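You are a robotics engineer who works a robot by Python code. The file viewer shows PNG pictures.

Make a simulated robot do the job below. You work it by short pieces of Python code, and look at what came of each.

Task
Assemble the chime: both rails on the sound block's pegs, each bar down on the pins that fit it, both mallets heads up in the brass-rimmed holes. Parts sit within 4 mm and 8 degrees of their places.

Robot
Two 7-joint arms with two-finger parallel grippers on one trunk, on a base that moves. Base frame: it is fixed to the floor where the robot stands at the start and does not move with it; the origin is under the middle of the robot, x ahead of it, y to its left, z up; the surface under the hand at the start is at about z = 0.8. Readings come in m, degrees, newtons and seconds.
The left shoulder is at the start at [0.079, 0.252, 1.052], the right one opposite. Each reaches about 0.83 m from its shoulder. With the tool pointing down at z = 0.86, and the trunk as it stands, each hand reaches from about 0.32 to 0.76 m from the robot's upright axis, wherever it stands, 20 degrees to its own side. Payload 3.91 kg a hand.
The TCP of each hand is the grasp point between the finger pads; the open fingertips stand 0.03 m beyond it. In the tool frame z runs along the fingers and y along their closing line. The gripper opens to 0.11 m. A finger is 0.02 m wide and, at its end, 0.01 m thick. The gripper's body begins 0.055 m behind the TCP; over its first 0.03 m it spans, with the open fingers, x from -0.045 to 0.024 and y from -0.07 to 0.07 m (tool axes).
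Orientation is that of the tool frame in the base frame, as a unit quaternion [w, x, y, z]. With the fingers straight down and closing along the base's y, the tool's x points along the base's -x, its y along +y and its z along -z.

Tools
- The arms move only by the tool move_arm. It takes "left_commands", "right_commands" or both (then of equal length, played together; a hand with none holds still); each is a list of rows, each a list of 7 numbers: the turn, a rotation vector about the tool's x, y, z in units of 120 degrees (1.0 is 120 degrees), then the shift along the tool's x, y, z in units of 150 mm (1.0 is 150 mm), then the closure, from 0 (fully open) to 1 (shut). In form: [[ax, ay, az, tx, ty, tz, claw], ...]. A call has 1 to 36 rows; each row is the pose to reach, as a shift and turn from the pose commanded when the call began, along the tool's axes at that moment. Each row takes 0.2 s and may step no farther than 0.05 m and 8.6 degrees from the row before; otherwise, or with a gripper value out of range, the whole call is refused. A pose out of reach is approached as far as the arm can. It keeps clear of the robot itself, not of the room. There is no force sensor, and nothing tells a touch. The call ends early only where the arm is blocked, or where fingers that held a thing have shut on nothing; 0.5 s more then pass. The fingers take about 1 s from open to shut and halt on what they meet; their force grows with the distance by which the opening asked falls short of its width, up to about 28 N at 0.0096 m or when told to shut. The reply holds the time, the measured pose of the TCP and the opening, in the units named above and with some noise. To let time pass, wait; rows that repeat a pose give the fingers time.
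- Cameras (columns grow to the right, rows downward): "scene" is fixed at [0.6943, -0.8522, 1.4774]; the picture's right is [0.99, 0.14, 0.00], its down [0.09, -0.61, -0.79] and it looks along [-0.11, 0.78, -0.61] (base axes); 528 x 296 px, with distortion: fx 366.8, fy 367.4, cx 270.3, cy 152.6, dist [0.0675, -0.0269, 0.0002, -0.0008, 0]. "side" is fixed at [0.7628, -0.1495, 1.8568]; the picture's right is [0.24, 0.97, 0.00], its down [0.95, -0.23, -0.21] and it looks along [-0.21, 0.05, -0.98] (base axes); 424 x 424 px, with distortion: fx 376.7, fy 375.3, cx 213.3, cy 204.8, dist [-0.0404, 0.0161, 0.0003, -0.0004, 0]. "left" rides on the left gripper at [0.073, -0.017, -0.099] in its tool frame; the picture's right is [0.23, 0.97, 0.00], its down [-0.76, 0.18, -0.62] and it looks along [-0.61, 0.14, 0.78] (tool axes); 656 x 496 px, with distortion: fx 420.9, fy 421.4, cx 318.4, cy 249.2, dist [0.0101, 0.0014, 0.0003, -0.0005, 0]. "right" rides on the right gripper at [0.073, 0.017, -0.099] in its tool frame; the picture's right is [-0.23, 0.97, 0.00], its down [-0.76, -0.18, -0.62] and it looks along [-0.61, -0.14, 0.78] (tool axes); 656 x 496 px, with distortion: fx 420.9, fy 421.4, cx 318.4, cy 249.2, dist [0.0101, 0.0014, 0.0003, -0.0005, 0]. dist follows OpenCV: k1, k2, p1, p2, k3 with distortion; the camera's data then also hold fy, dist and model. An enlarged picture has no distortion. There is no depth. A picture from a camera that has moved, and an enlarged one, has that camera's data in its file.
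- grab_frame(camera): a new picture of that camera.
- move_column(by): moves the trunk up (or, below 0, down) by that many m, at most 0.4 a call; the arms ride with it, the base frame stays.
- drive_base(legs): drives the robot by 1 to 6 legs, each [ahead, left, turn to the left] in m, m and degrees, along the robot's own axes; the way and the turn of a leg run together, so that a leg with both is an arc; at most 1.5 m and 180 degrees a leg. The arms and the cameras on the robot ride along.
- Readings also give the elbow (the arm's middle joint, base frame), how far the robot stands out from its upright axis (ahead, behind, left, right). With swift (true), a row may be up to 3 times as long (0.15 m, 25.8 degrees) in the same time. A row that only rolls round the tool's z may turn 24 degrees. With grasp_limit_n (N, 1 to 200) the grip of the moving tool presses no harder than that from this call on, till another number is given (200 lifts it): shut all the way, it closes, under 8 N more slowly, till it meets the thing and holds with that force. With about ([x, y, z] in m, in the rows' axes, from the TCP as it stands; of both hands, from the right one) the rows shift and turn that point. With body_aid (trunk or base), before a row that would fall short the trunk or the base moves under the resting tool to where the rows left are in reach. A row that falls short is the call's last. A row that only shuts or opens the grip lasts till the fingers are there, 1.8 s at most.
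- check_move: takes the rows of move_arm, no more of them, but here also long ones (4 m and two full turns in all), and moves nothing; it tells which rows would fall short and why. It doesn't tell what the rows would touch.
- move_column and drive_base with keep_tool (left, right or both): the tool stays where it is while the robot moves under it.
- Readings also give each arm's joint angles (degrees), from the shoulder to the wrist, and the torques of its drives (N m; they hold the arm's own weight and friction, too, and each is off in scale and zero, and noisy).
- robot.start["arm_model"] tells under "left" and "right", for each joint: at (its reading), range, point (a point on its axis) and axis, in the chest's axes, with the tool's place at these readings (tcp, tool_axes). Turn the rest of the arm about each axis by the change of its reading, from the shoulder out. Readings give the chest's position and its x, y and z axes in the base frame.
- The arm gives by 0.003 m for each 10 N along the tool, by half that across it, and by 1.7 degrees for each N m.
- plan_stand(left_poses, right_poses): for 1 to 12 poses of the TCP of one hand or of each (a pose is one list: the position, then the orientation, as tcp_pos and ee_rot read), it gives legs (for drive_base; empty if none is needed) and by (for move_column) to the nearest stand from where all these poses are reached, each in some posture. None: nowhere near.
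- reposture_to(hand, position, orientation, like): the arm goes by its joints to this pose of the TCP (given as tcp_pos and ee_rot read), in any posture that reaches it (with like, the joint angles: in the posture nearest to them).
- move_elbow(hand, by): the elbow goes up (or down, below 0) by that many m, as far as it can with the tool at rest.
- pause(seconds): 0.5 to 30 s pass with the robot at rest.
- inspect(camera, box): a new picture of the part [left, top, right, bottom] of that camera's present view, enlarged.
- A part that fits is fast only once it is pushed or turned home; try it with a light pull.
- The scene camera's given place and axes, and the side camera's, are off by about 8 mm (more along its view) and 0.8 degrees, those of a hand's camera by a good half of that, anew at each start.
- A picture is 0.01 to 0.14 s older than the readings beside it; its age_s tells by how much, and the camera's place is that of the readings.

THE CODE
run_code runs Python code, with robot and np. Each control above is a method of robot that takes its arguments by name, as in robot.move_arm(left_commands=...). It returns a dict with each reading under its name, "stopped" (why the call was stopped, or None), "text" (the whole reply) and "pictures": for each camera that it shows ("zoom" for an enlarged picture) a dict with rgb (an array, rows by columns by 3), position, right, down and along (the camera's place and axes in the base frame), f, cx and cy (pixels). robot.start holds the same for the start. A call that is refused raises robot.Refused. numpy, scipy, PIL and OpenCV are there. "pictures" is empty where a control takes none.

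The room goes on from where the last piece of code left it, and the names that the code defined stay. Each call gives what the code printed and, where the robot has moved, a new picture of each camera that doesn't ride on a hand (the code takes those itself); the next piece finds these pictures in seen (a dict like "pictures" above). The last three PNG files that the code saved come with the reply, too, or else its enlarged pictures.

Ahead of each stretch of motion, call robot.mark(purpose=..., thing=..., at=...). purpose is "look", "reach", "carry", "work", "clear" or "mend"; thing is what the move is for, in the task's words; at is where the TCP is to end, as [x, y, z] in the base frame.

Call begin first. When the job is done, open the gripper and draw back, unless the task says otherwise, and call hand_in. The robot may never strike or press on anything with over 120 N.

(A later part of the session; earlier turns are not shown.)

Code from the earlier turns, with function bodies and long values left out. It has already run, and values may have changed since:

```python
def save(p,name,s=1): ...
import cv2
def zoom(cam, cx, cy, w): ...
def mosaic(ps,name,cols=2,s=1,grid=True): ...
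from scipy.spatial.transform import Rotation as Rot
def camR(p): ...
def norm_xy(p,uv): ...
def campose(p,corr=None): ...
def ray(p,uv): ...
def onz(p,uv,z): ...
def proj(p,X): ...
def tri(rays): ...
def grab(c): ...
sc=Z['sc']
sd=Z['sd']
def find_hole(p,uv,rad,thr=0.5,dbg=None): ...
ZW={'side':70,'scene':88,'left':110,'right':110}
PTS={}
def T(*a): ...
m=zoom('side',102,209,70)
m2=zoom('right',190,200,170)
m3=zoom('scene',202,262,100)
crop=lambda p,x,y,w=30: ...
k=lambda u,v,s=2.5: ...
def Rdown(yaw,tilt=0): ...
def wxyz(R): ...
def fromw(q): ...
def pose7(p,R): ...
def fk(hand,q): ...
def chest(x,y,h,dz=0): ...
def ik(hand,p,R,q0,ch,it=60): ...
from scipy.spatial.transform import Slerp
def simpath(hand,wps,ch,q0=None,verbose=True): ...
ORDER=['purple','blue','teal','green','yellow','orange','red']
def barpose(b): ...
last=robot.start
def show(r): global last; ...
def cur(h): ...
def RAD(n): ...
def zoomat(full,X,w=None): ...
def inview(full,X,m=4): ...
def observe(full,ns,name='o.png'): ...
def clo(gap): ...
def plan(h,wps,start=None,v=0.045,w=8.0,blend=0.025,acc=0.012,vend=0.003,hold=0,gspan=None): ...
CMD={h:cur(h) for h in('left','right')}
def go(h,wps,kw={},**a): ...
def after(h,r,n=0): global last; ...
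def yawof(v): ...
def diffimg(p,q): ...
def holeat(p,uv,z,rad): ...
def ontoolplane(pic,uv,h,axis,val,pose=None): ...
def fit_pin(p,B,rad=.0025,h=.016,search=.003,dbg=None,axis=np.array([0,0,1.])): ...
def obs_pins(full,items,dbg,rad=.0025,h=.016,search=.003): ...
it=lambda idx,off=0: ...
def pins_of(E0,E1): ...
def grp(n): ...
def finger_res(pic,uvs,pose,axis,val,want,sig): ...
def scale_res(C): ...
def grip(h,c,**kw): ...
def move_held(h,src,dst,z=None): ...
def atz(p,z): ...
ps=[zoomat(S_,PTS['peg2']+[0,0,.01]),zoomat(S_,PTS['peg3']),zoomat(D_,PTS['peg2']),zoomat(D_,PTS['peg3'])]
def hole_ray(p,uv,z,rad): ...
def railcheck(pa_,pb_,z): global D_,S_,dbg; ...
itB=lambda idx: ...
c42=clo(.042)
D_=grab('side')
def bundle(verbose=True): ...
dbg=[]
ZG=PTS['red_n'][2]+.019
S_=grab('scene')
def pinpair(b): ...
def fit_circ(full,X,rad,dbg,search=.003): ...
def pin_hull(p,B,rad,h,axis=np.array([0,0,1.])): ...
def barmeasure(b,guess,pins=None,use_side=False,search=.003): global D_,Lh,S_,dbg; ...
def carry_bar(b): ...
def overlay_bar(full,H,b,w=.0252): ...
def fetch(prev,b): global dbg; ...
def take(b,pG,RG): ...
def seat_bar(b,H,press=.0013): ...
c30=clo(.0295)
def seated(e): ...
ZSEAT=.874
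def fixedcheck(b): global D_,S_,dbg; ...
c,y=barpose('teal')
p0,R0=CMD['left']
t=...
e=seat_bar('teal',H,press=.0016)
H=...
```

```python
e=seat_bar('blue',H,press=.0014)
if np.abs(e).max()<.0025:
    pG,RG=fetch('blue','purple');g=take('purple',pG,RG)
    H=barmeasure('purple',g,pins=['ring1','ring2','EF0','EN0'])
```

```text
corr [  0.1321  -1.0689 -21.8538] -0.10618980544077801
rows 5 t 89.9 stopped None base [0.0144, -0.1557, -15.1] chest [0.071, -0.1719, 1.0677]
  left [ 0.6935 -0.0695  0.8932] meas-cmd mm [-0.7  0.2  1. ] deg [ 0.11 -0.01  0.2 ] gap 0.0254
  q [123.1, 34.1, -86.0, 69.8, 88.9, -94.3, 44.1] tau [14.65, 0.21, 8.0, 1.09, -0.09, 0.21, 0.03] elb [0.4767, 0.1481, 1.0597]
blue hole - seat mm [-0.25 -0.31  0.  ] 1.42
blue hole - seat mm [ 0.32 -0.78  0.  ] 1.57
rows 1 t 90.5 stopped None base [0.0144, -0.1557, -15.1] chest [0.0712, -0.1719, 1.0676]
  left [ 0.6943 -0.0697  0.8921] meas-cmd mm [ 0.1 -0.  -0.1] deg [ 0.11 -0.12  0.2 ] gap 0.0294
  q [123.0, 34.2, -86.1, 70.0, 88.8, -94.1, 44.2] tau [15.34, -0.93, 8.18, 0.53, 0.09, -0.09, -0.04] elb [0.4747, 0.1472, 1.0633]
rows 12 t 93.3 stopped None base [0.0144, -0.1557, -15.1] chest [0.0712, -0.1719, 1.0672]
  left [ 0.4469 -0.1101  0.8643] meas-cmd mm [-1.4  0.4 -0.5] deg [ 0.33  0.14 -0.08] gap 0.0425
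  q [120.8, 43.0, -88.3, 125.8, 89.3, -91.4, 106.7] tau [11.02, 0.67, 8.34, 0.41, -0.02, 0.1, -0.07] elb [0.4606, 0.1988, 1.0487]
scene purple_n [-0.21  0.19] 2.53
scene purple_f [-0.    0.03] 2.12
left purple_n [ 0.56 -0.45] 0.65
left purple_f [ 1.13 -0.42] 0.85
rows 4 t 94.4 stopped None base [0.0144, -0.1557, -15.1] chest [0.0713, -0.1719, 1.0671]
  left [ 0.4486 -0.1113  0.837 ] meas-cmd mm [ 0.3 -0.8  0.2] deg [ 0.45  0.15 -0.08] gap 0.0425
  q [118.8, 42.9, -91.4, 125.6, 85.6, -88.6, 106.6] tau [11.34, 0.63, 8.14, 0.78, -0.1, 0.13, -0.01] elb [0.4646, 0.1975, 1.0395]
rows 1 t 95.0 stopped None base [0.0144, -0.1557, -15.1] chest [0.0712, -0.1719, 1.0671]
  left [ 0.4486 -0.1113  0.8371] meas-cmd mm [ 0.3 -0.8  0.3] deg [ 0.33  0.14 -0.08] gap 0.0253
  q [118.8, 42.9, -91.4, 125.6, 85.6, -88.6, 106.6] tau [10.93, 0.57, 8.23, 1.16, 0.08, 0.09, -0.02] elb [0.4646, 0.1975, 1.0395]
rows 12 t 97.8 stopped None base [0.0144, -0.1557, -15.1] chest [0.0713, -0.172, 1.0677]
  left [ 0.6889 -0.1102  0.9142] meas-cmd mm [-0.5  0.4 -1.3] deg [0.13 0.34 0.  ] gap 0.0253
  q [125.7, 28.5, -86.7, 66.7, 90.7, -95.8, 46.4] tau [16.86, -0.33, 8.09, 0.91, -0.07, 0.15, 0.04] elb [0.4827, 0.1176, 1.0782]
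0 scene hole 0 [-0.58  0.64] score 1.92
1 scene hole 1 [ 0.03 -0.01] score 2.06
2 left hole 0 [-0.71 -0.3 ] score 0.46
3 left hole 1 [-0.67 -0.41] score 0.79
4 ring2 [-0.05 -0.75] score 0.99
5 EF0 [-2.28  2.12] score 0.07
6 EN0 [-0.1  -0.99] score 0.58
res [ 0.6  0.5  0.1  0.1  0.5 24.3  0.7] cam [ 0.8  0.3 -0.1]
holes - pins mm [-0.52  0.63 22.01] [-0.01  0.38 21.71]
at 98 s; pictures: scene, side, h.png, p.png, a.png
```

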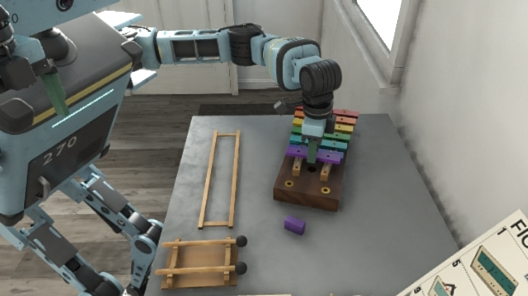

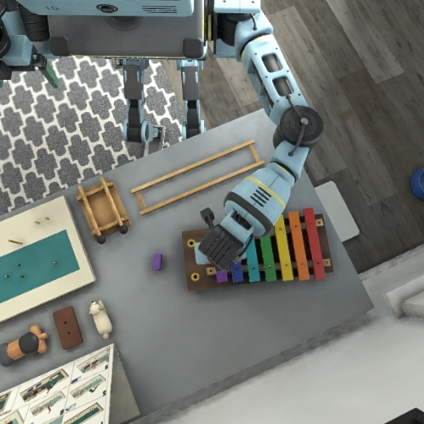

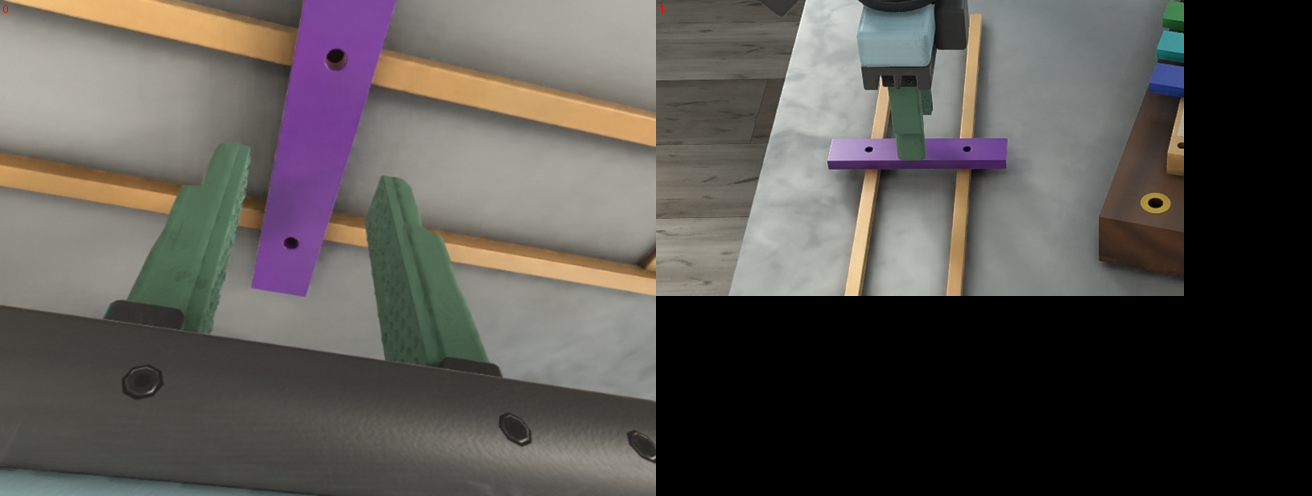

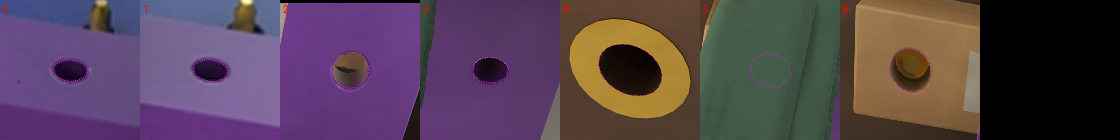

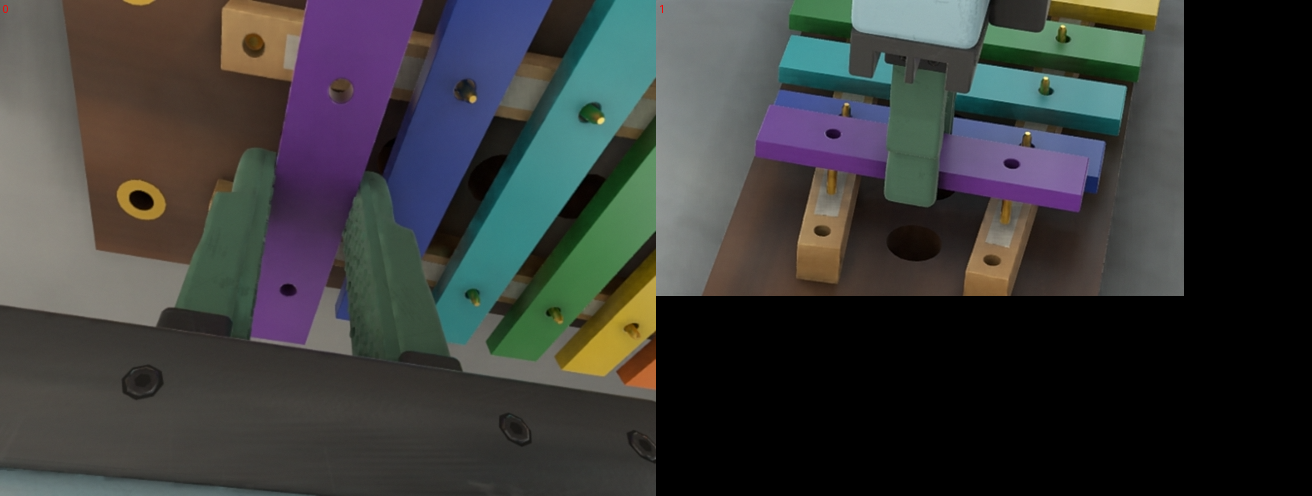

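```python
e=seat_bar('purple',H,press=.0014)
def fit_ball(full,X,dbg=None,rad=.013):
    dist=(X-full['position'])@full['along']
    p=zoomat(full,X,max(ZW[full['cam']],min(400,.06*full['f']/dist)))
    cc,el,s=find_hole(p,proj(p,X),rad*p['f']/dist*1.1,dbg=dbg)
    return p,cc,np.array(el[1])*dist/p['f'],s
S_=grab('scene');D_=grab('side');dbg=[]
MH=[T(m,k(444,436,1.3),m3,k(613,706-652,1.3))[0],T(m,k(270,514,1.3),m3,k(610,888-652,1.3))[0]]
MT=[T(m,k(271,18,1.3),m2,k(1197-852,18,1.3),m3,k(67,726-652,1.3))[0],T(m,k(100,93,1.3),m2,k(955-852,134,1.3),m3,k(25,911-652,1.3))[0]]
for i in(0,1):
    a1=fit_ball(S_,MH[i],dbg);a2=fit_ball(D_,MH[i],dbg);print(MH[i],T(a1[0],a1[1],a2[0],a2[1]),a2[2],a1[3],a2[3],MT[i],np.linalg.norm(MH[i]-MT[i]),yawof(MH[i]-MT[i]))
mosaic(dbg,'p.png',cols=8)
ch=(np.array(last['chest position']),np.array(last['chest axes']).T)
def mallet_poses(i,ring,a,psi,dg=.108,zg=.018):
    u=(MH[i]-MT[i])/np.linalg.norm(MH[i]-MT[i]);G=MT[i]+u*dg;RG=Rdown(yawof(u),-a)
    RI=Rdown(psi,90-a)
    return G-RG.apply([0,0,zg]),RG,PTS[ring]+[0,0,dg]-RI.apply([0,0,zg]),RI
for a in(20,30):
    w=[]
    for i,ring in[(0,'ring2'),(1,'ring1')]:
        pG,RG,pI,RI=mallet_poses(i,ring,a,30)
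        w+=[(pG+[0,0,.04],RG),(pG,RG),(pG+[0,0,.04],RG),(pI+[0,0,.03],RI),(pI-[0,0,.042],RI)]
    print(a);simpath('right',w,ch,last['right_joint angles'])
```

```text
corr [  0.2657  -0.5006 -21.861 ] 0.14390630728127038
rows 5 t 99.1 stopped None base [0.0144, -0.1557, -15.1] chest [0.071, -0.1719, 1.0678]
  left [ 0.6887 -0.1099  0.893 ] meas-cmd mm [-0.9  1.   0.8] deg [ 0.13  0.22 -0.14] gap 0.0253
  q [123.6, 28.8, -86.9, 67.1, 89.4, -93.9, 46.6] tau [15.69, -0.38, 7.73, 0.99, -0.03, 0.09, 0.02] elb [0.4821, 0.1174, 1.0634]
purple hole - seat mm [-0.04  0.35  0.  ] 1.37
purple hole - seat mm [0.45 0.15 0.  ] 1.51
[ 0.5539 -0.3472  0.8254] (array([ 0.5537, -0.348 ,  0.8229]), array([0.19, 0.19])) [0.0246 0.0339] 2.170368905615556 1.600938314167292 [ 0.3884 -0.3795  0.8255] 0.1686225073944756 11.043380410003817
[ 0.5668 -0.4118  0.8254] (array([ 0.5657, -0.41  ,  0.8209]), array([0.13, 0.13])) [0.0255 0.0346] 2.0966159205953585 1.354969014619717 [ 0.4015 -0.4445  0.8259] 0.16850409490573212 11.189899591985299
20
   right [ 0.5   -0.358  0.882] [ 127.   12.  -97.   74.  -72.  102. -144.] err 0.0/0.0 elbow [ 0.33 -0.55  1.08]
   right [ 0.5   -0.358  0.842] [ 125.   12. -101.   74.  -73.   97. -145.] err 0.0/0.0 elbow [ 0.33 -0.54  1.07]
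   right [ 0.5   -0.358  0.882] [ 129.   12.  -99.   74.  -70.  100. -145.] err 0.0/0.0 elbow [ 0.33 -0.54  1.09]
   right [ 0.712 -0.192  0.989] [ 123.    5.  -91.   72. -136.   29. -129.] err 0.0/0.0 elbow [ 0.35 -0.5   1.06]
   right [ 0.712 -0.192  0.917] [ 115.    4.  -91.   70. -148.   26. -124.] err 0.0/0.0 elbow [ 0.34 -0.5   1.01]
   right [ 0.513 -0.422  0.882] [ 130.   17. -101.   71.  -72.  101. -153.] err 0.0/0.0 elbow [ 0.32 -0.57  1.09]
   right [ 0.513 -0.422  0.842] [ 125.   17. -101.   71.  -75.   99. -153.] err 0.0/0.0 elbow [ 0.32 -0.57  1.07]
   right [ 0.513 -0.422  0.882] [ 129.   18. -100.   71.  -73.  102. -153.] err 0.0/0.0 elbow [ 0.32 -0.57  1.09]
   right [ 0.623 -0.181  0.989] [ 121.   13.  -88.   97. -150.   44. -115.] err 0.0/0.0 elbow [ 0.33 -0.55  1.05]
   right [ 0.623 -0.181  0.917] [ 109.   12.  -87.   95. -161.   42. -116.] err 0.1/0.1 elbow [ 0.32 -0.54  0.98]
30
   right [ 0.503 -0.357  0.881] [ 127.    6. -100.   62.  -67.  110. -149.] err 0.1/0.1 elbow [ 0.34 -0.51  1.08]
   right [ 0.503 -0.357  0.841] [ 124.    5. -104.   61.  -67.  105. -151.] err 0.1/0.1 elbow [ 0.34 -0.51  1.06]
   right [ 0.503 -0.357  0.881] [ 128.    6. -103.   62.  -64.  108. -150.] err 0.1/0.1 elbow [ 0.34 -0.51  1.08]
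   right [ 0.713 -0.191  0.992] [ 127.    2.  -92.   66. -115.   35. -145.] err 0.0/0.0 elbow [ 0.35 -0.49  1.08]
   right [ 0.713 -0.191  0.92 ] [ 125.    1. -102.   66. -122.   27. -134.] err 0.0/0.0 elbow [ 0.35 -0.48  1.06]
   right [ 0.516 -0.422  0.881] [ 128.   11. -103.   59.  -68.  110. -158.] err 0.1/0.1 elbow [ 0.33 -0.54  1.08]
   right [ 0.516 -0.422  0.841] [ 125.   10. -105.   58.  -70.  107. -159.] err 0.1/0.1 elbow [ 0.34 -0.53  1.06]
   right [ 0.516 -0.422  0.881] [ 128.   11. -104.   59.  -68.  110. -159.] err 0.1/0.1 elbow [ 0.33 -0.54  1.08]
   right [ 0.624 -0.181  0.992] [ 128.   10.  -91.   92. -131.   46. -123.] err 0.0/0.0 elbow [ 0.33 -0.53  1.09]
   right [ 0.624 -0.181  0.92 ] [ 121.   10.  -95.   92. -142.   43. -117.] err 0.0/0.0 elbow [ 0.34 -0.53  1.05]
at 99 s; pictures: scene, side, s.png, p.png
```

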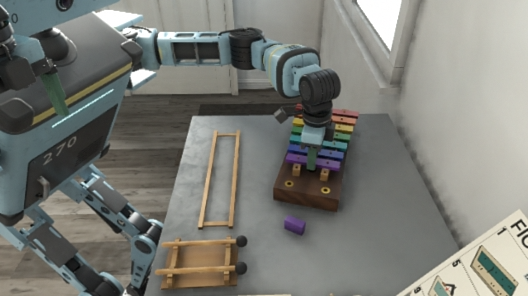

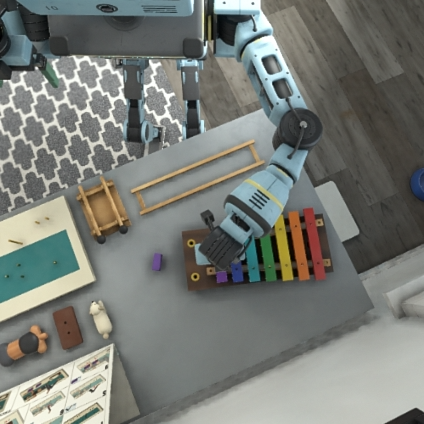

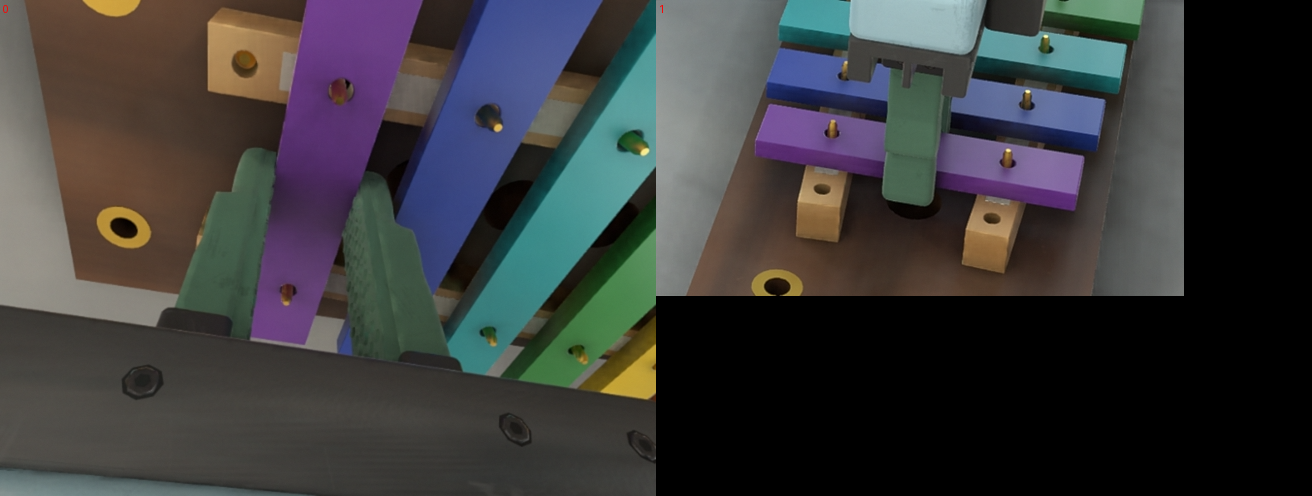

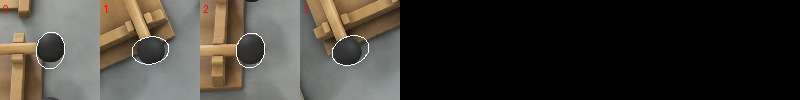

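```python
p0,R0=CMD['left'];pE=np.array([.58,.025,1.04])
robot.mark(purpose='clear',thing='purple bar',at=pE.tolist())
grip('left',c30)
go('left',[(p0+[0,0,.045],R0,c30),(pE,Rdown(-45),0.0)],blend=.018,acc=.01)
def fit_ball(full,X,dbg=None,rad=.0125,search=.004):
    dist=(X-full['position'])@full['along']
    p=zoomat(full,X,max(ZW[full['cam']],min(400,.08*full['f']/dist)))
    o,d=ray(p,proj(p,X));B,uv,s=fit_pin(p,X,rad,1e-6,search,dbg,axis=d)
    return p,uv,s
S_=grab('scene');D_=grab('side');Lh=grab('left');dbg=[]
print([(r_,round(fit_ball(S_,MH[0],None,r_)[2],2)) for r_ in(.0115,.012,.0125,.013)])
mosaic([Lh,zoom('side',258,252,160)],'a.png',s=1.3)
for b in ORDER:
    for q in pinpair(b):
        X=atz(q,ZSEAT);o1=fit_circ(S_,X,.00315,dbg);o2=fit_circ(D_,X,.00315,dbg)
        P,e=tri([ray(o1['p'],o1['uv']),ray(o2['p'],o2['uv'])]);print(b,((P-X)*1000).round(1),round(o1['s'],2),round(o2['s'],2))
```

```text
rows 1 t 99.9 stopped None base [0.0145, -0.1557, -15.1] chest [0.0712, -0.1719, 1.0677]
  left [ 0.6893 -0.1107  0.8915] meas-cmd mm [-0.3  0.2 -0.7] deg [ 0.13  0.22 -0.14] gap 0.0294
  q [123.5, 28.8, -86.9, 67.2, 89.4, -93.8, 46.6] tau [16.0, 0.54, 8.19, 0.88, -0.02, 0.09, 0.0] elb [0.4821, 0.1174, 1.0634]
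rows 11 t 102.5 stopped None base [0.0144, -0.1557, -15.1] chest [0.0718, -0.1717, 1.0663]
  left [0.5791 0.0255 1.0412] meas-cmd mm [-0.9  0.5  1.2] deg [-0.19 -0.17  0.08] gap 0.108
  q [141.5, 55.6, -85.3, 98.8, 104.1, -108.0, 16.0] tau [11.51, -4.09, 8.56, -0.41, -0.11, 0.0, -0.07] elb [0.4135, 0.2637, 1.1272]
[(0.0115, np.float64(0.8)), (0.012, np.float64(1.03)), (0.0125, np.float64(1.14)), (0.013, np.float64(1.05))]
purple [ 0.1  0.4 -0.1] 1.41 1.31
purple [0.5 0.1 0. ] 1.53 1.78
blue [ 0.1 -0.7 -0.2] 1.42 1.36
blue [ 0.4 -0.6 -0.1] 1.58 1.69
teal [ 0.2  0.2 -0. ] 1.58 1.43
teal [ 0.7 -0.5  0.1] 1.59 1.58
green [ 0.3 -0.2  0.1] 1.47 1.23
green [ 0.7 -0.6  0.6] 1.67 1.34
yellow [-0.5  1.3 -0.2] 1.67 1.56
yellow [ 0.2  1.2 -0.2] 1.79 1.56
orange [-0.4  1.4 -0.3] 1.62 1.35
orange [ 0.3  1.3 -0.2] 1.71 1.35
red [-0.2  1.2 -0.4] 1.53 1.17
red [ 0.4  1.  -0.1] 1.75 1.24
at 102 s; pictures: scene, side, a.png
```

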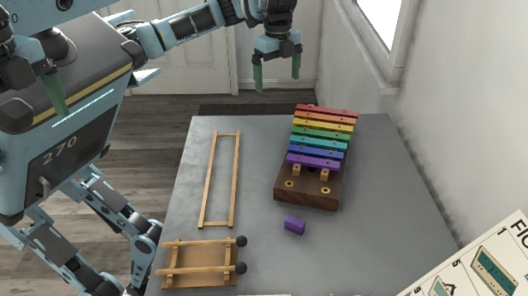

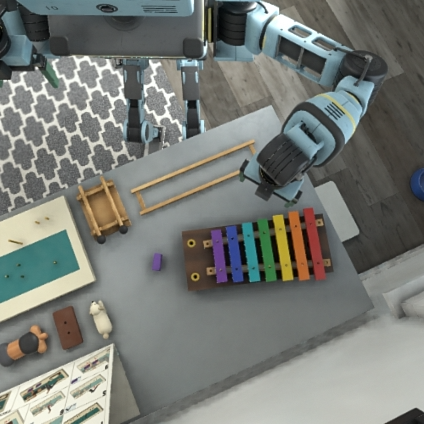

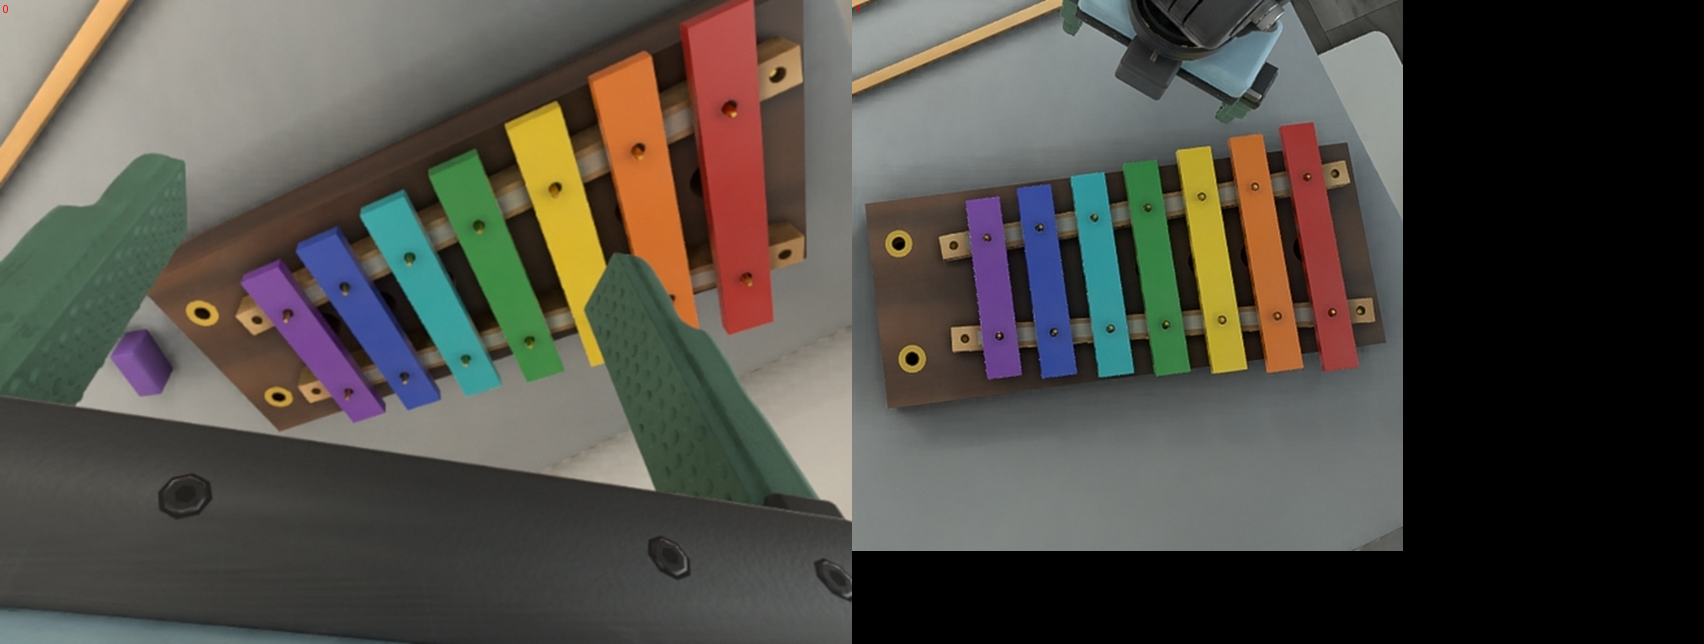

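```python
A_=25;c36=clo(.036)
pG,RG,pI,RI=mallet_poses(0,'ring2',A_,25)
w=[(pG+[-.04,-.012,.11],Rdown(6,-10),clo(.05)),(pG+[0,0,.055],RG,c36),(pG+[0,0,.03],RG,c36)]
t=robot.check_move(right_commands=plan('right',w+[(pG,RG,c36)],start=CMD['right']))['text'];print(t)
if 'every row' in t:
    robot.mark(purpose='reach',thing='first mallet',at=pG.tolist())
    go('right',w,blend=.02,acc=.01,v=.042)
    Rh=grab('right');S_=grab('scene')
    im=Rh['rgb'].copy()
    for i in(0,1):
        for s in np.linspace(0,1,18):
            q=proj(Rh,MT[i]+(MH[i]-MT[i])*s);cv2.circle(im,(int(round(q[0])),int(round(q[1]))),2,(255,0,255),-1)
    mosaic([im,zoomat(S_,pG,150)],'a.png',s=1.3)
```

```text
every row is in reach
rows 14 t 105.7 stopped None base [0.0144, -0.1557, -15.1] chest [0.0718, -0.1717, 1.0666]
  right [ 0.502  -0.357   0.8712] meas-cmd mm [ 0.1  0.4 -0.5] deg [-0.05 -0.06  0.37] gap 0.0358
  q [124.8, 9.5, -96.2, 68.2, -72.2, 106.5, -146.4] tau [20.54, 0.76, 7.41, -0.19, 0.14, 0.31, 0.02] elb [0.3397, -0.532, 1.0689]
at 106 s; pictures: scene, side, a.png
```

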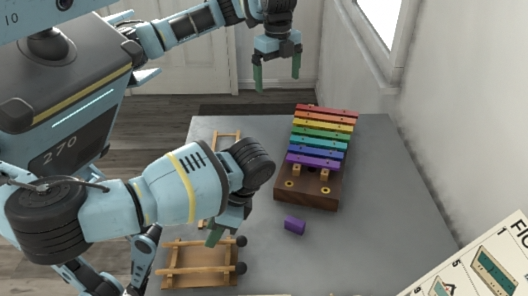

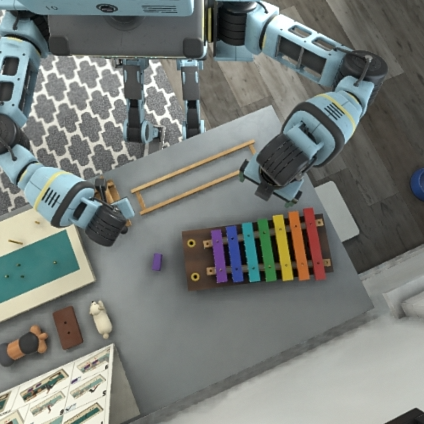

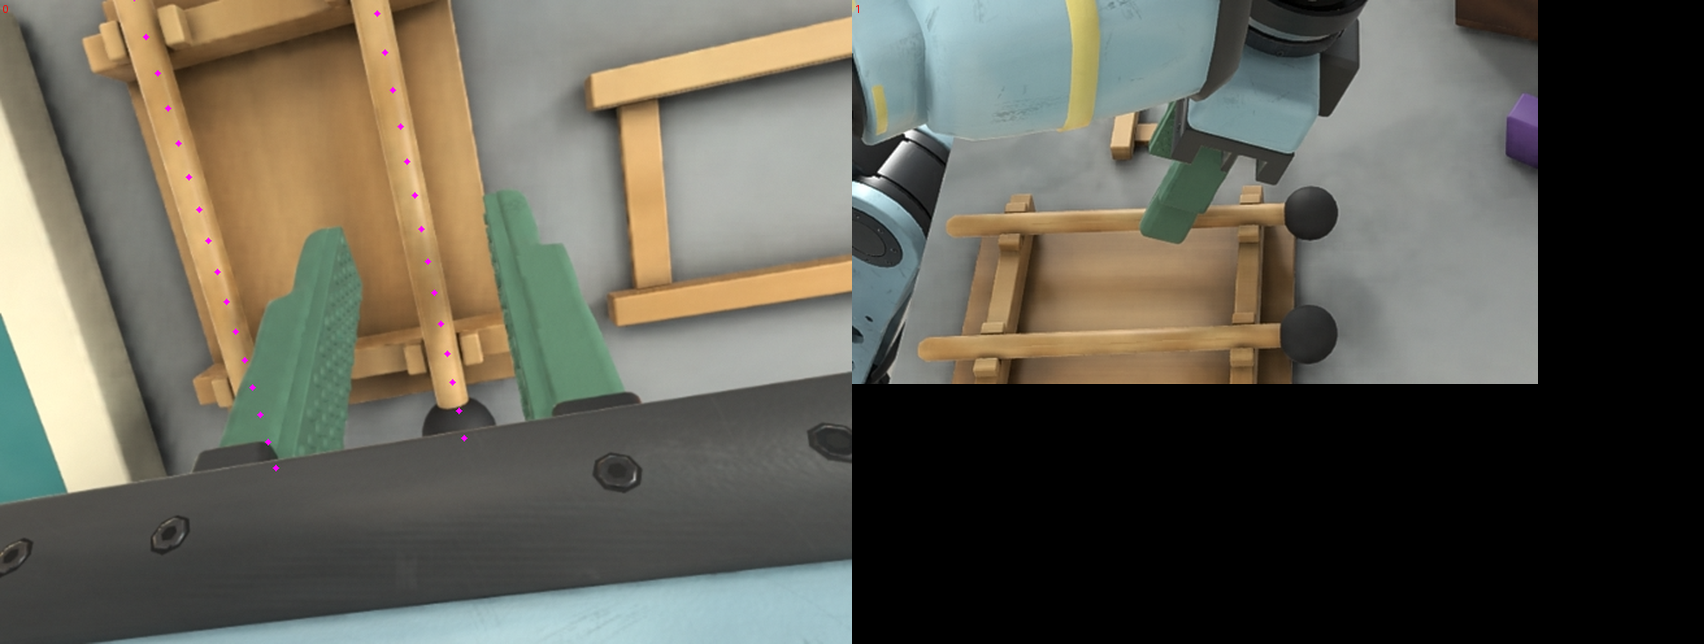

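```python
go('right',[(pG+[0,-.0006,0],RG,c36)],acc=.008)
r=grip('right',1.0)
Rg=grab('right');S_=grab('scene');mosaic([Rg,zoomat(S_,pG,150)],'a.png',s=1.3)
def mallet_path(pI,RI):
    p0,R0=CMD['right'];Rm=Slerp([0,1],Rot.concatenate([R0,RI]))
    return [(p0+[0,0,.045],R0,1),(atz(p0+(pI-p0)*.45,.975),Rm(.42),1),(pI+[-.008,-.006,.035],RI,1),(pI+[0,0,.009],RI,1)]
w=mallet_path(pI,RI)
print(robot.check_move(right_commands=plan('right',w+[(pI-[0,0,.042],RI,1)],start=CMD['right']))['text'])
```

```text
rows 4 t 106.9 stopped None base [0.0144, -0.1557, -15.1] chest [0.0718, -0.1721, 1.0667]
  right [ 0.501  -0.3566  0.841 ] meas-cmd mm [-0.9  1.4 -0.7] deg [ 0.06 -0.05  0.34] gap 0.0358
  q [123.4, 9.2, -99.0, 67.9, -72.6, 103.2, -147.3] tau [20.0, 0.4, 7.16, -0.09, 0.11, 0.33, -0.01] elb [0.3394, -0.5287, 1.0537]
rows 1 t 107.7 stopped None base [0.0144, -0.1557, -15.1] chest [0.0718, -0.1721, 1.0667]
  right [ 0.5009 -0.3566  0.8408] meas-cmd mm [-1.   1.4 -0.9] deg [ 0.06 -0.05  0.34] gap 0.0087
  q [123.3, 9.2, -99.0, 67.9, -72.6, 103.2, -147.3] tau [20.64, -0.21, 7.26, -0.35, 0.24, 0.36, -0.03] elb [0.3394, -0.5287, 1.0537]
every row is in reach
at 108 s; pictures: scene, side, a.png
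```

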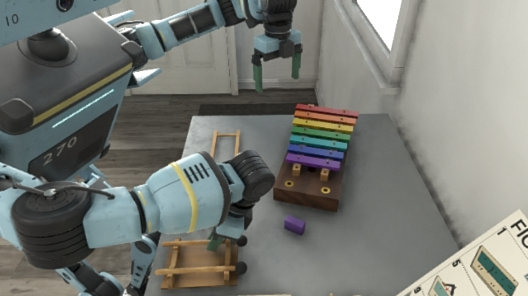

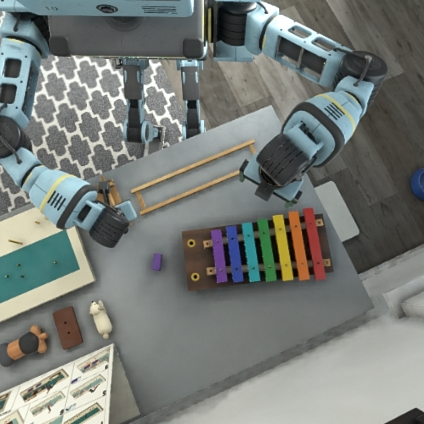

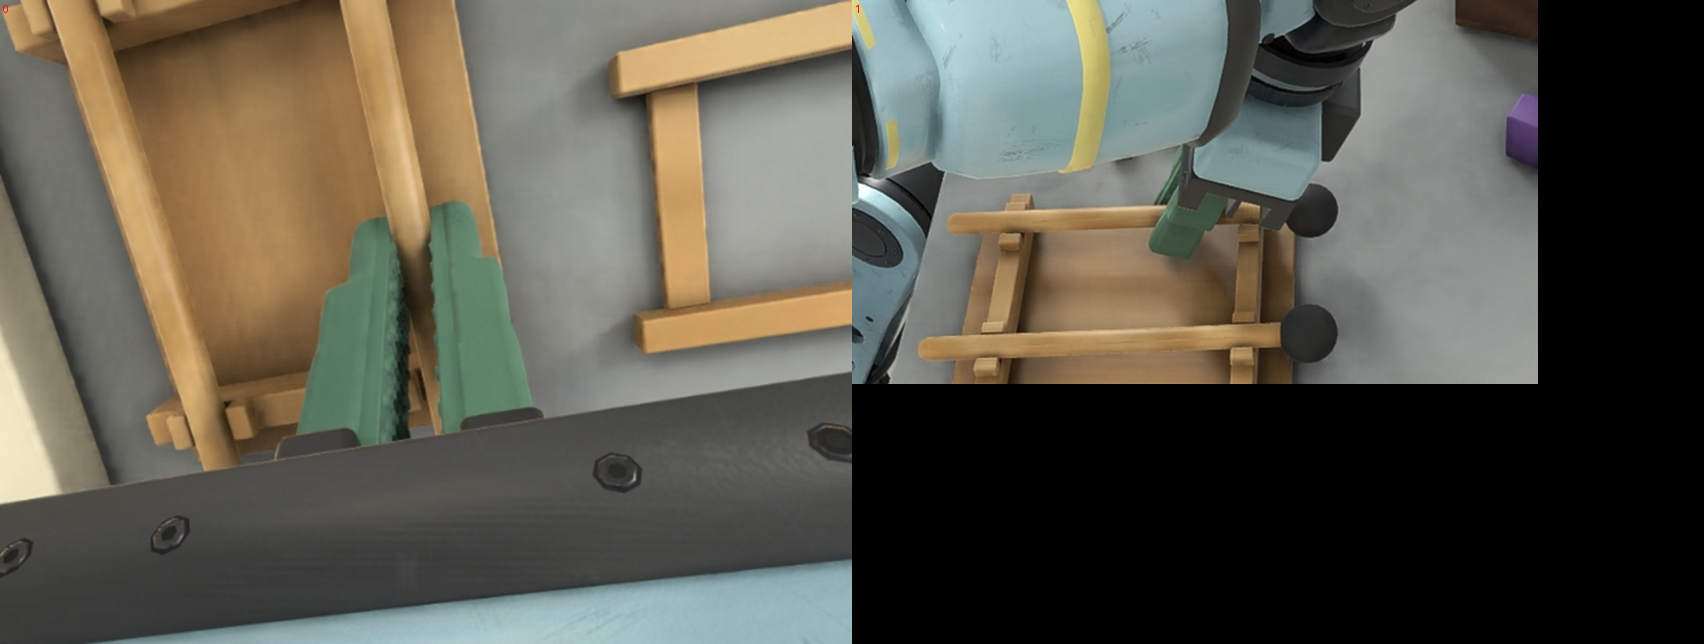

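```python
robot.mark(purpose='carry',thing='first mallet',at=(pI-[0,0,.04]).tolist())
go('right',w,blend=.025,acc=.009,v=.04,w=7.5)
def mallet_look(ring,dz=.009):
    global S_,D_,Lh,Rh,zs,zl
    S_=grab('scene');D_=grab('side');Lh=grab('left');Rh=grab('right')
    X=PTS[ring]+[0,0,dz]
    zs=zoomat(S_,X+[0,0,.01]);zl=zoomat(Lh,X)
    mosaic([zs,zl,zoomat(D_,X+[0,0,.1686]),Rh,zoomat(S_,X+[0,0,.09],200)],'a.png',cols=3)
mallet_look('ring2')
```

```text
rows 18 t 111.7 stopped None base [0.0144, -0.1557, -15.1] chest [0.0705, -0.1733, 1.0671]
  right [ 0.7114 -0.1892  0.9702] meas-cmd mm [-0.6  0.7  0.6] deg [0.28 0.09 0.13] gap 0.0087
  q [123.0, 2.6, -91.8, 71.1, -135.9, 36.0, -126.2] tau [20.89, -0.19, 8.23, -0.26, -0.41, -0.45, -0.04] elb [0.3471, -0.492, 1.0597]
at 112 s; pictures: scene, side, a.png
```

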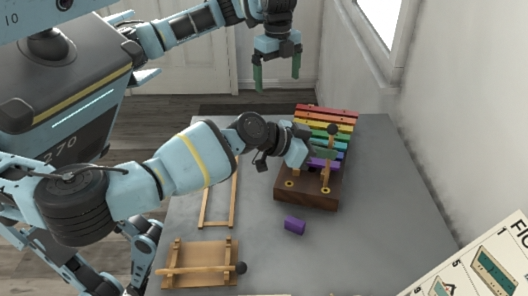

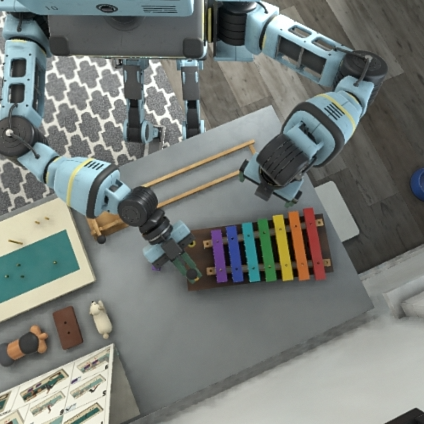

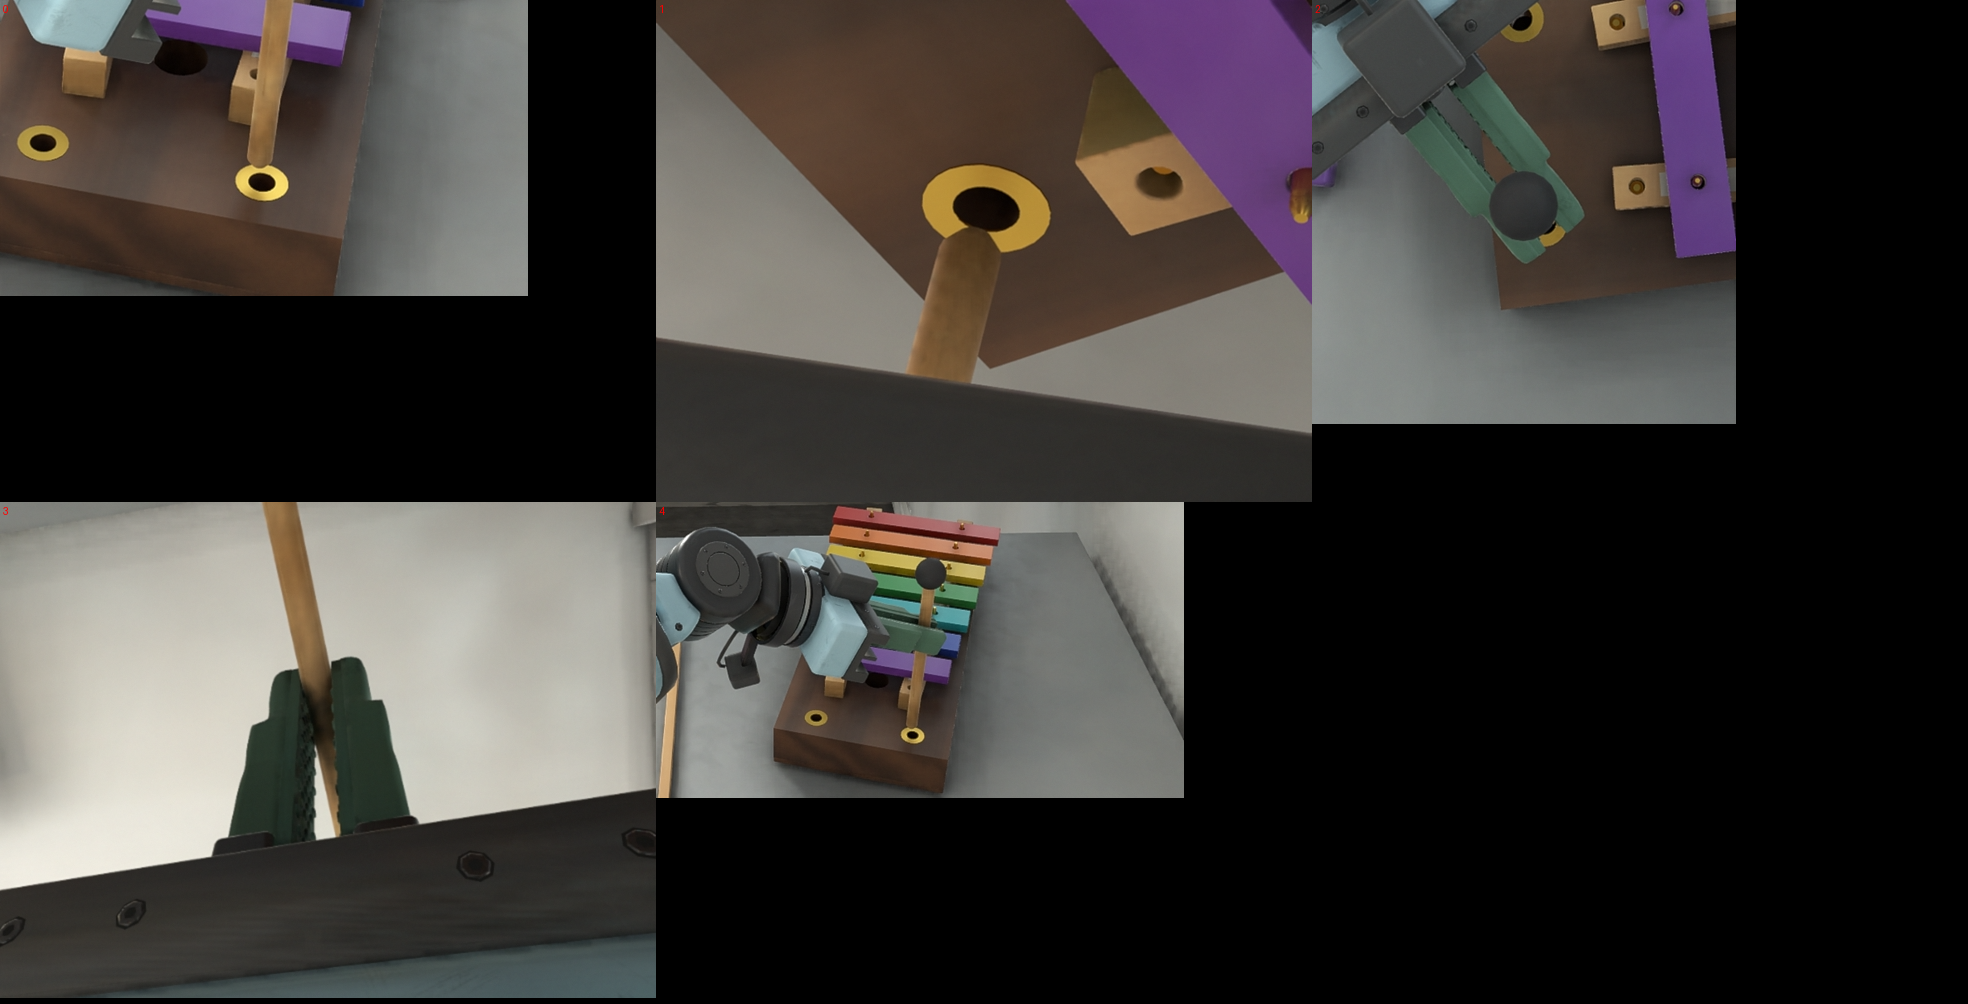

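```python
def mallet_measure(ring,dz=.009):
    dbg=[];Rg_=PTS[ring];X=Rg_+[0,0,dz];rays=[]
    for full,p in[(S_,zs),(Lh,zl)]:
        B,uv,s=fit_pin(p,Rg_,.0055,1e-6,.003,dbg);off=B-Rg_;print(full['cam'],'ring off',off*1000,s)
        B,uv,s=fit_pin(p,X+off+[0,0,.02],.005,.02,.004,dbg,axis=np.array([0,0,-1.]));o,d=ray(p,uv);rays.append((o-off,d));print(' tip score',s)
    M,e=tri(rays);tip=M-[0,0,.01]
    Hd=X+[0,0,.1686];a1=fit_ball(S_,Hd,dbg);a2=fit_ball(D_,Hd,dbg);Hd,e2=tri([ray(a1[0],a1[1]),ray(a2[0],a2[1])])
    print('tip - ring',(tip-Rg_)*1000,e[0]*1000,'head - ring',(Hd-Rg_)*1000,e2[0]*1000,'len',np.linalg.norm(Hd-tip))
    mosaic(dbg,'p.png',cols=8,s=1.4);return tip,Hd
tip,Hd=mallet_measure('ring2')
```

```text
scene ring off [-0.078   0.1869  0.    ] 2.6349772032568533
 tip score 1.1170781990512861
left ring off [-0.6202 -0.742   0.    ] 1.4898139054009965
 tip score 0.5384577233932196
tip - ring [-1.9586  1.2051  8.9474] 0.016790997059886372 head - ring [ -1.7962   0.6339 177.5459] 0.013034137973731234 len 0.168599598002488
at 112 s; pictures: p.png
```

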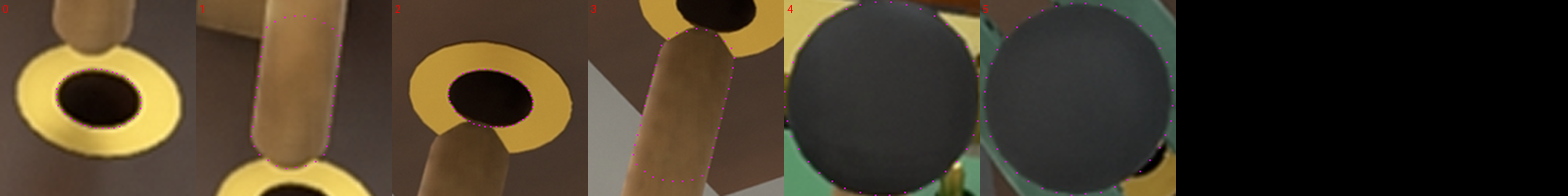

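```python
ims=[]
for p,n,rad in[(sd[0],'ring1',.0055),(ps[2],'ring1',.0055),(sd[1],'H5',.012)]:
    uv=proj(p,PTS[n]);S=8 if n=='ring1' else 5
    t=cv2.warpAffine(p['rgb'],np.array([[S,0,160-S*uv[0]],[0,S,160-S*uv[1]]]),(320,320),flags=cv2.INTER_CUBIC)
    t=np.clip(t.astype(float)*5,0,255).astype(np.uint8);ims.append(t.copy())
    for dd,col in[(.03,(0,255,0)),(.04,(255,0,255)),(.046,(0,255,255))]:
        for an in np.linspace(0,6.28,24):
            q=(proj(p,PTS[n]+[rad*np.cos(an),rad*np.sin(an),-dd])-uv)*S+160;cv2.circle(t,(int(q[0]),int(q[1])),1,col,-1)
    ims.append(t)
mosaic(ims,'a.png',cols=4)
print([ (onz(sc[0],(76,162),PTS['ring1'][2])) ]);c_=onz(sc[0],(76,162),PTS['ring1'][2])
print([(dd,proj(sc[0],c_-[0,0,dd]).round(1)) for dd in(.036,.04,.042,.046)])
save(cv2.resize(np.clip(sc[0]['rgb'][150:260,60:170].astype(float)*2,0,255).astype(np.uint8),None,fx=5,fy=5,interpolation=cv2.INTER_CUBIC),'b.png')
```

```text
[array([ 0.6007, -0.1921,  0.845 ])]
[(0.036, array([ 75.7, 224.3])), (0.04, array([ 75.7, 231. ])), (0.042, array([ 75.7, 234.4])), (0.046, array([ 75.6, 241. ]))]
at 112 s; pictures: a.png, b.png
```

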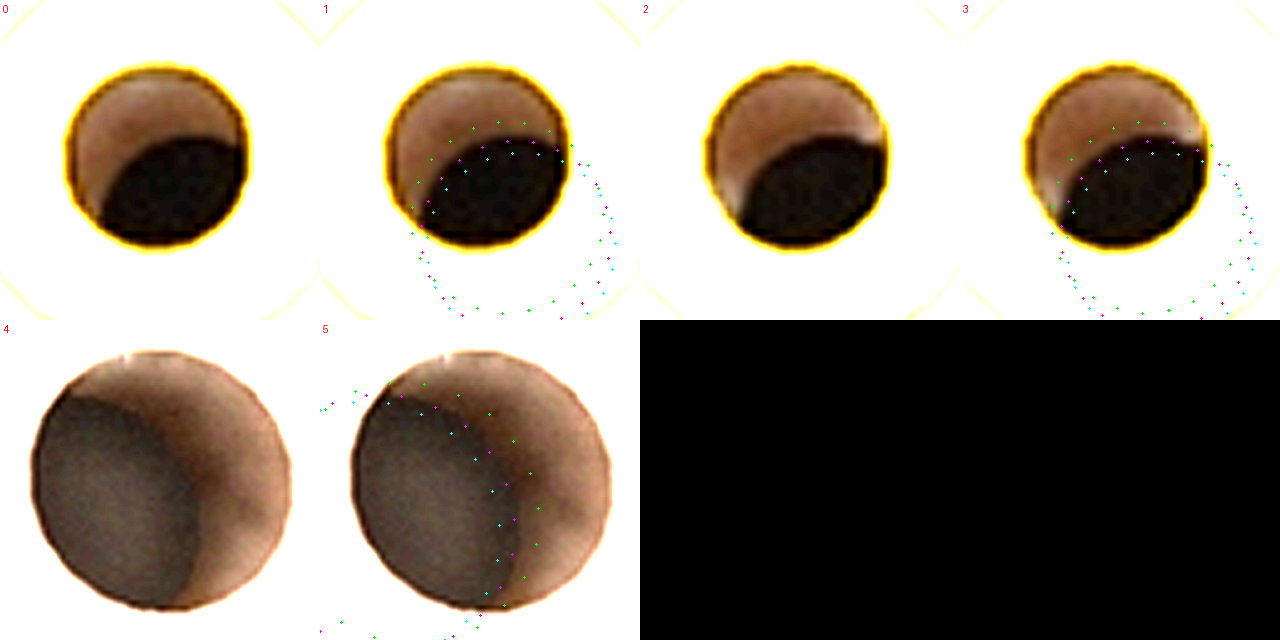

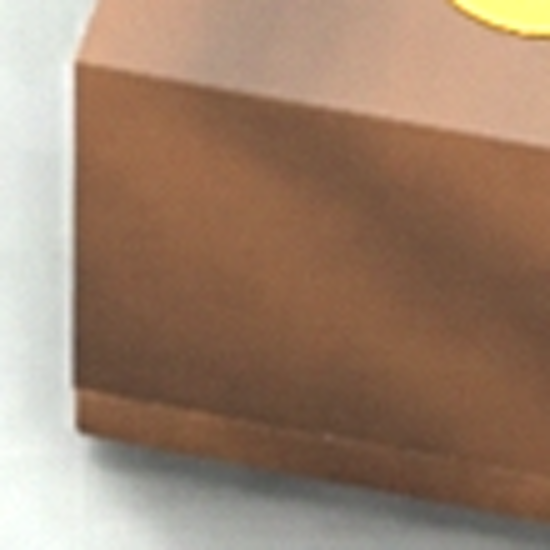

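```python
def insert(ring,tip,name):
    p0,R0=CMD['right'];d=PTS[ring]-tip;d[:2]*=.9;pT=p0+d-[0,0,.0398]
    robot.mark(purpose='work',thing=name+' into the brass-rimmed hole',at=pT.tolist())
    go('right',[(atz(pT,p0[2]-.004),R0,1),(pT,R0,1)],blend=.0015,acc=.002,v=.008,vend=.002)
    return headcheck(ring)
def headcheck(ring):
    global S_,D_
    S_=grab('scene');D_=grab('side');dbg=[]
    Hd=PTS[ring]+[0,0,.1686-.038];a1=fit_ball(S_,Hd,dbg);a2=fit_ball(D_,Hd,dbg);Hd,e2=tri([ray(a1[0],a1[1]),ray(a2[0],a2[1])])
    print(ring,'head - ring',(Hd-PTS[ring])*1000,'depth',(.1686-Hd[2]+PTS[ring][2])*1000,e2[0]*1000,a1[2],a2[2])
    mosaic([zoomat(S_,PTS[ring]+[0,0,.06],150),grab('left')],'a.png',s=1.3);mosaic(dbg,'p.png',cols=8);return Hd
Hd=insert('ring2',tip,'first mallet')
```

```text
rows 9 t 113.8 stopped None base [0.0144, -0.1557, -15.1] chest [0.0702, -0.1733, 1.0671]
  right [ 0.7123 -0.1909  0.9221] meas-cmd mm [-1.4  0.1  1.2] deg [0.13 0.06 0.16] gap 0.0087
  q [117.8, 2.2, -92.6, 69.7, -142.8, 33.6, -123.4] tau [18.31, -0.1, 7.62, 0.89, -0.24, -0.35, 0.04] elb [0.3475, -0.4881, 1.0257]
ring2 head - ring [ -0.2641  -0.4384 130.2136] depth 38.386438551488155 0.03786184478928096 1.0572604659630152 0.702750196309348
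at 114 s; pictures: scene, side, a.png, p.png
```

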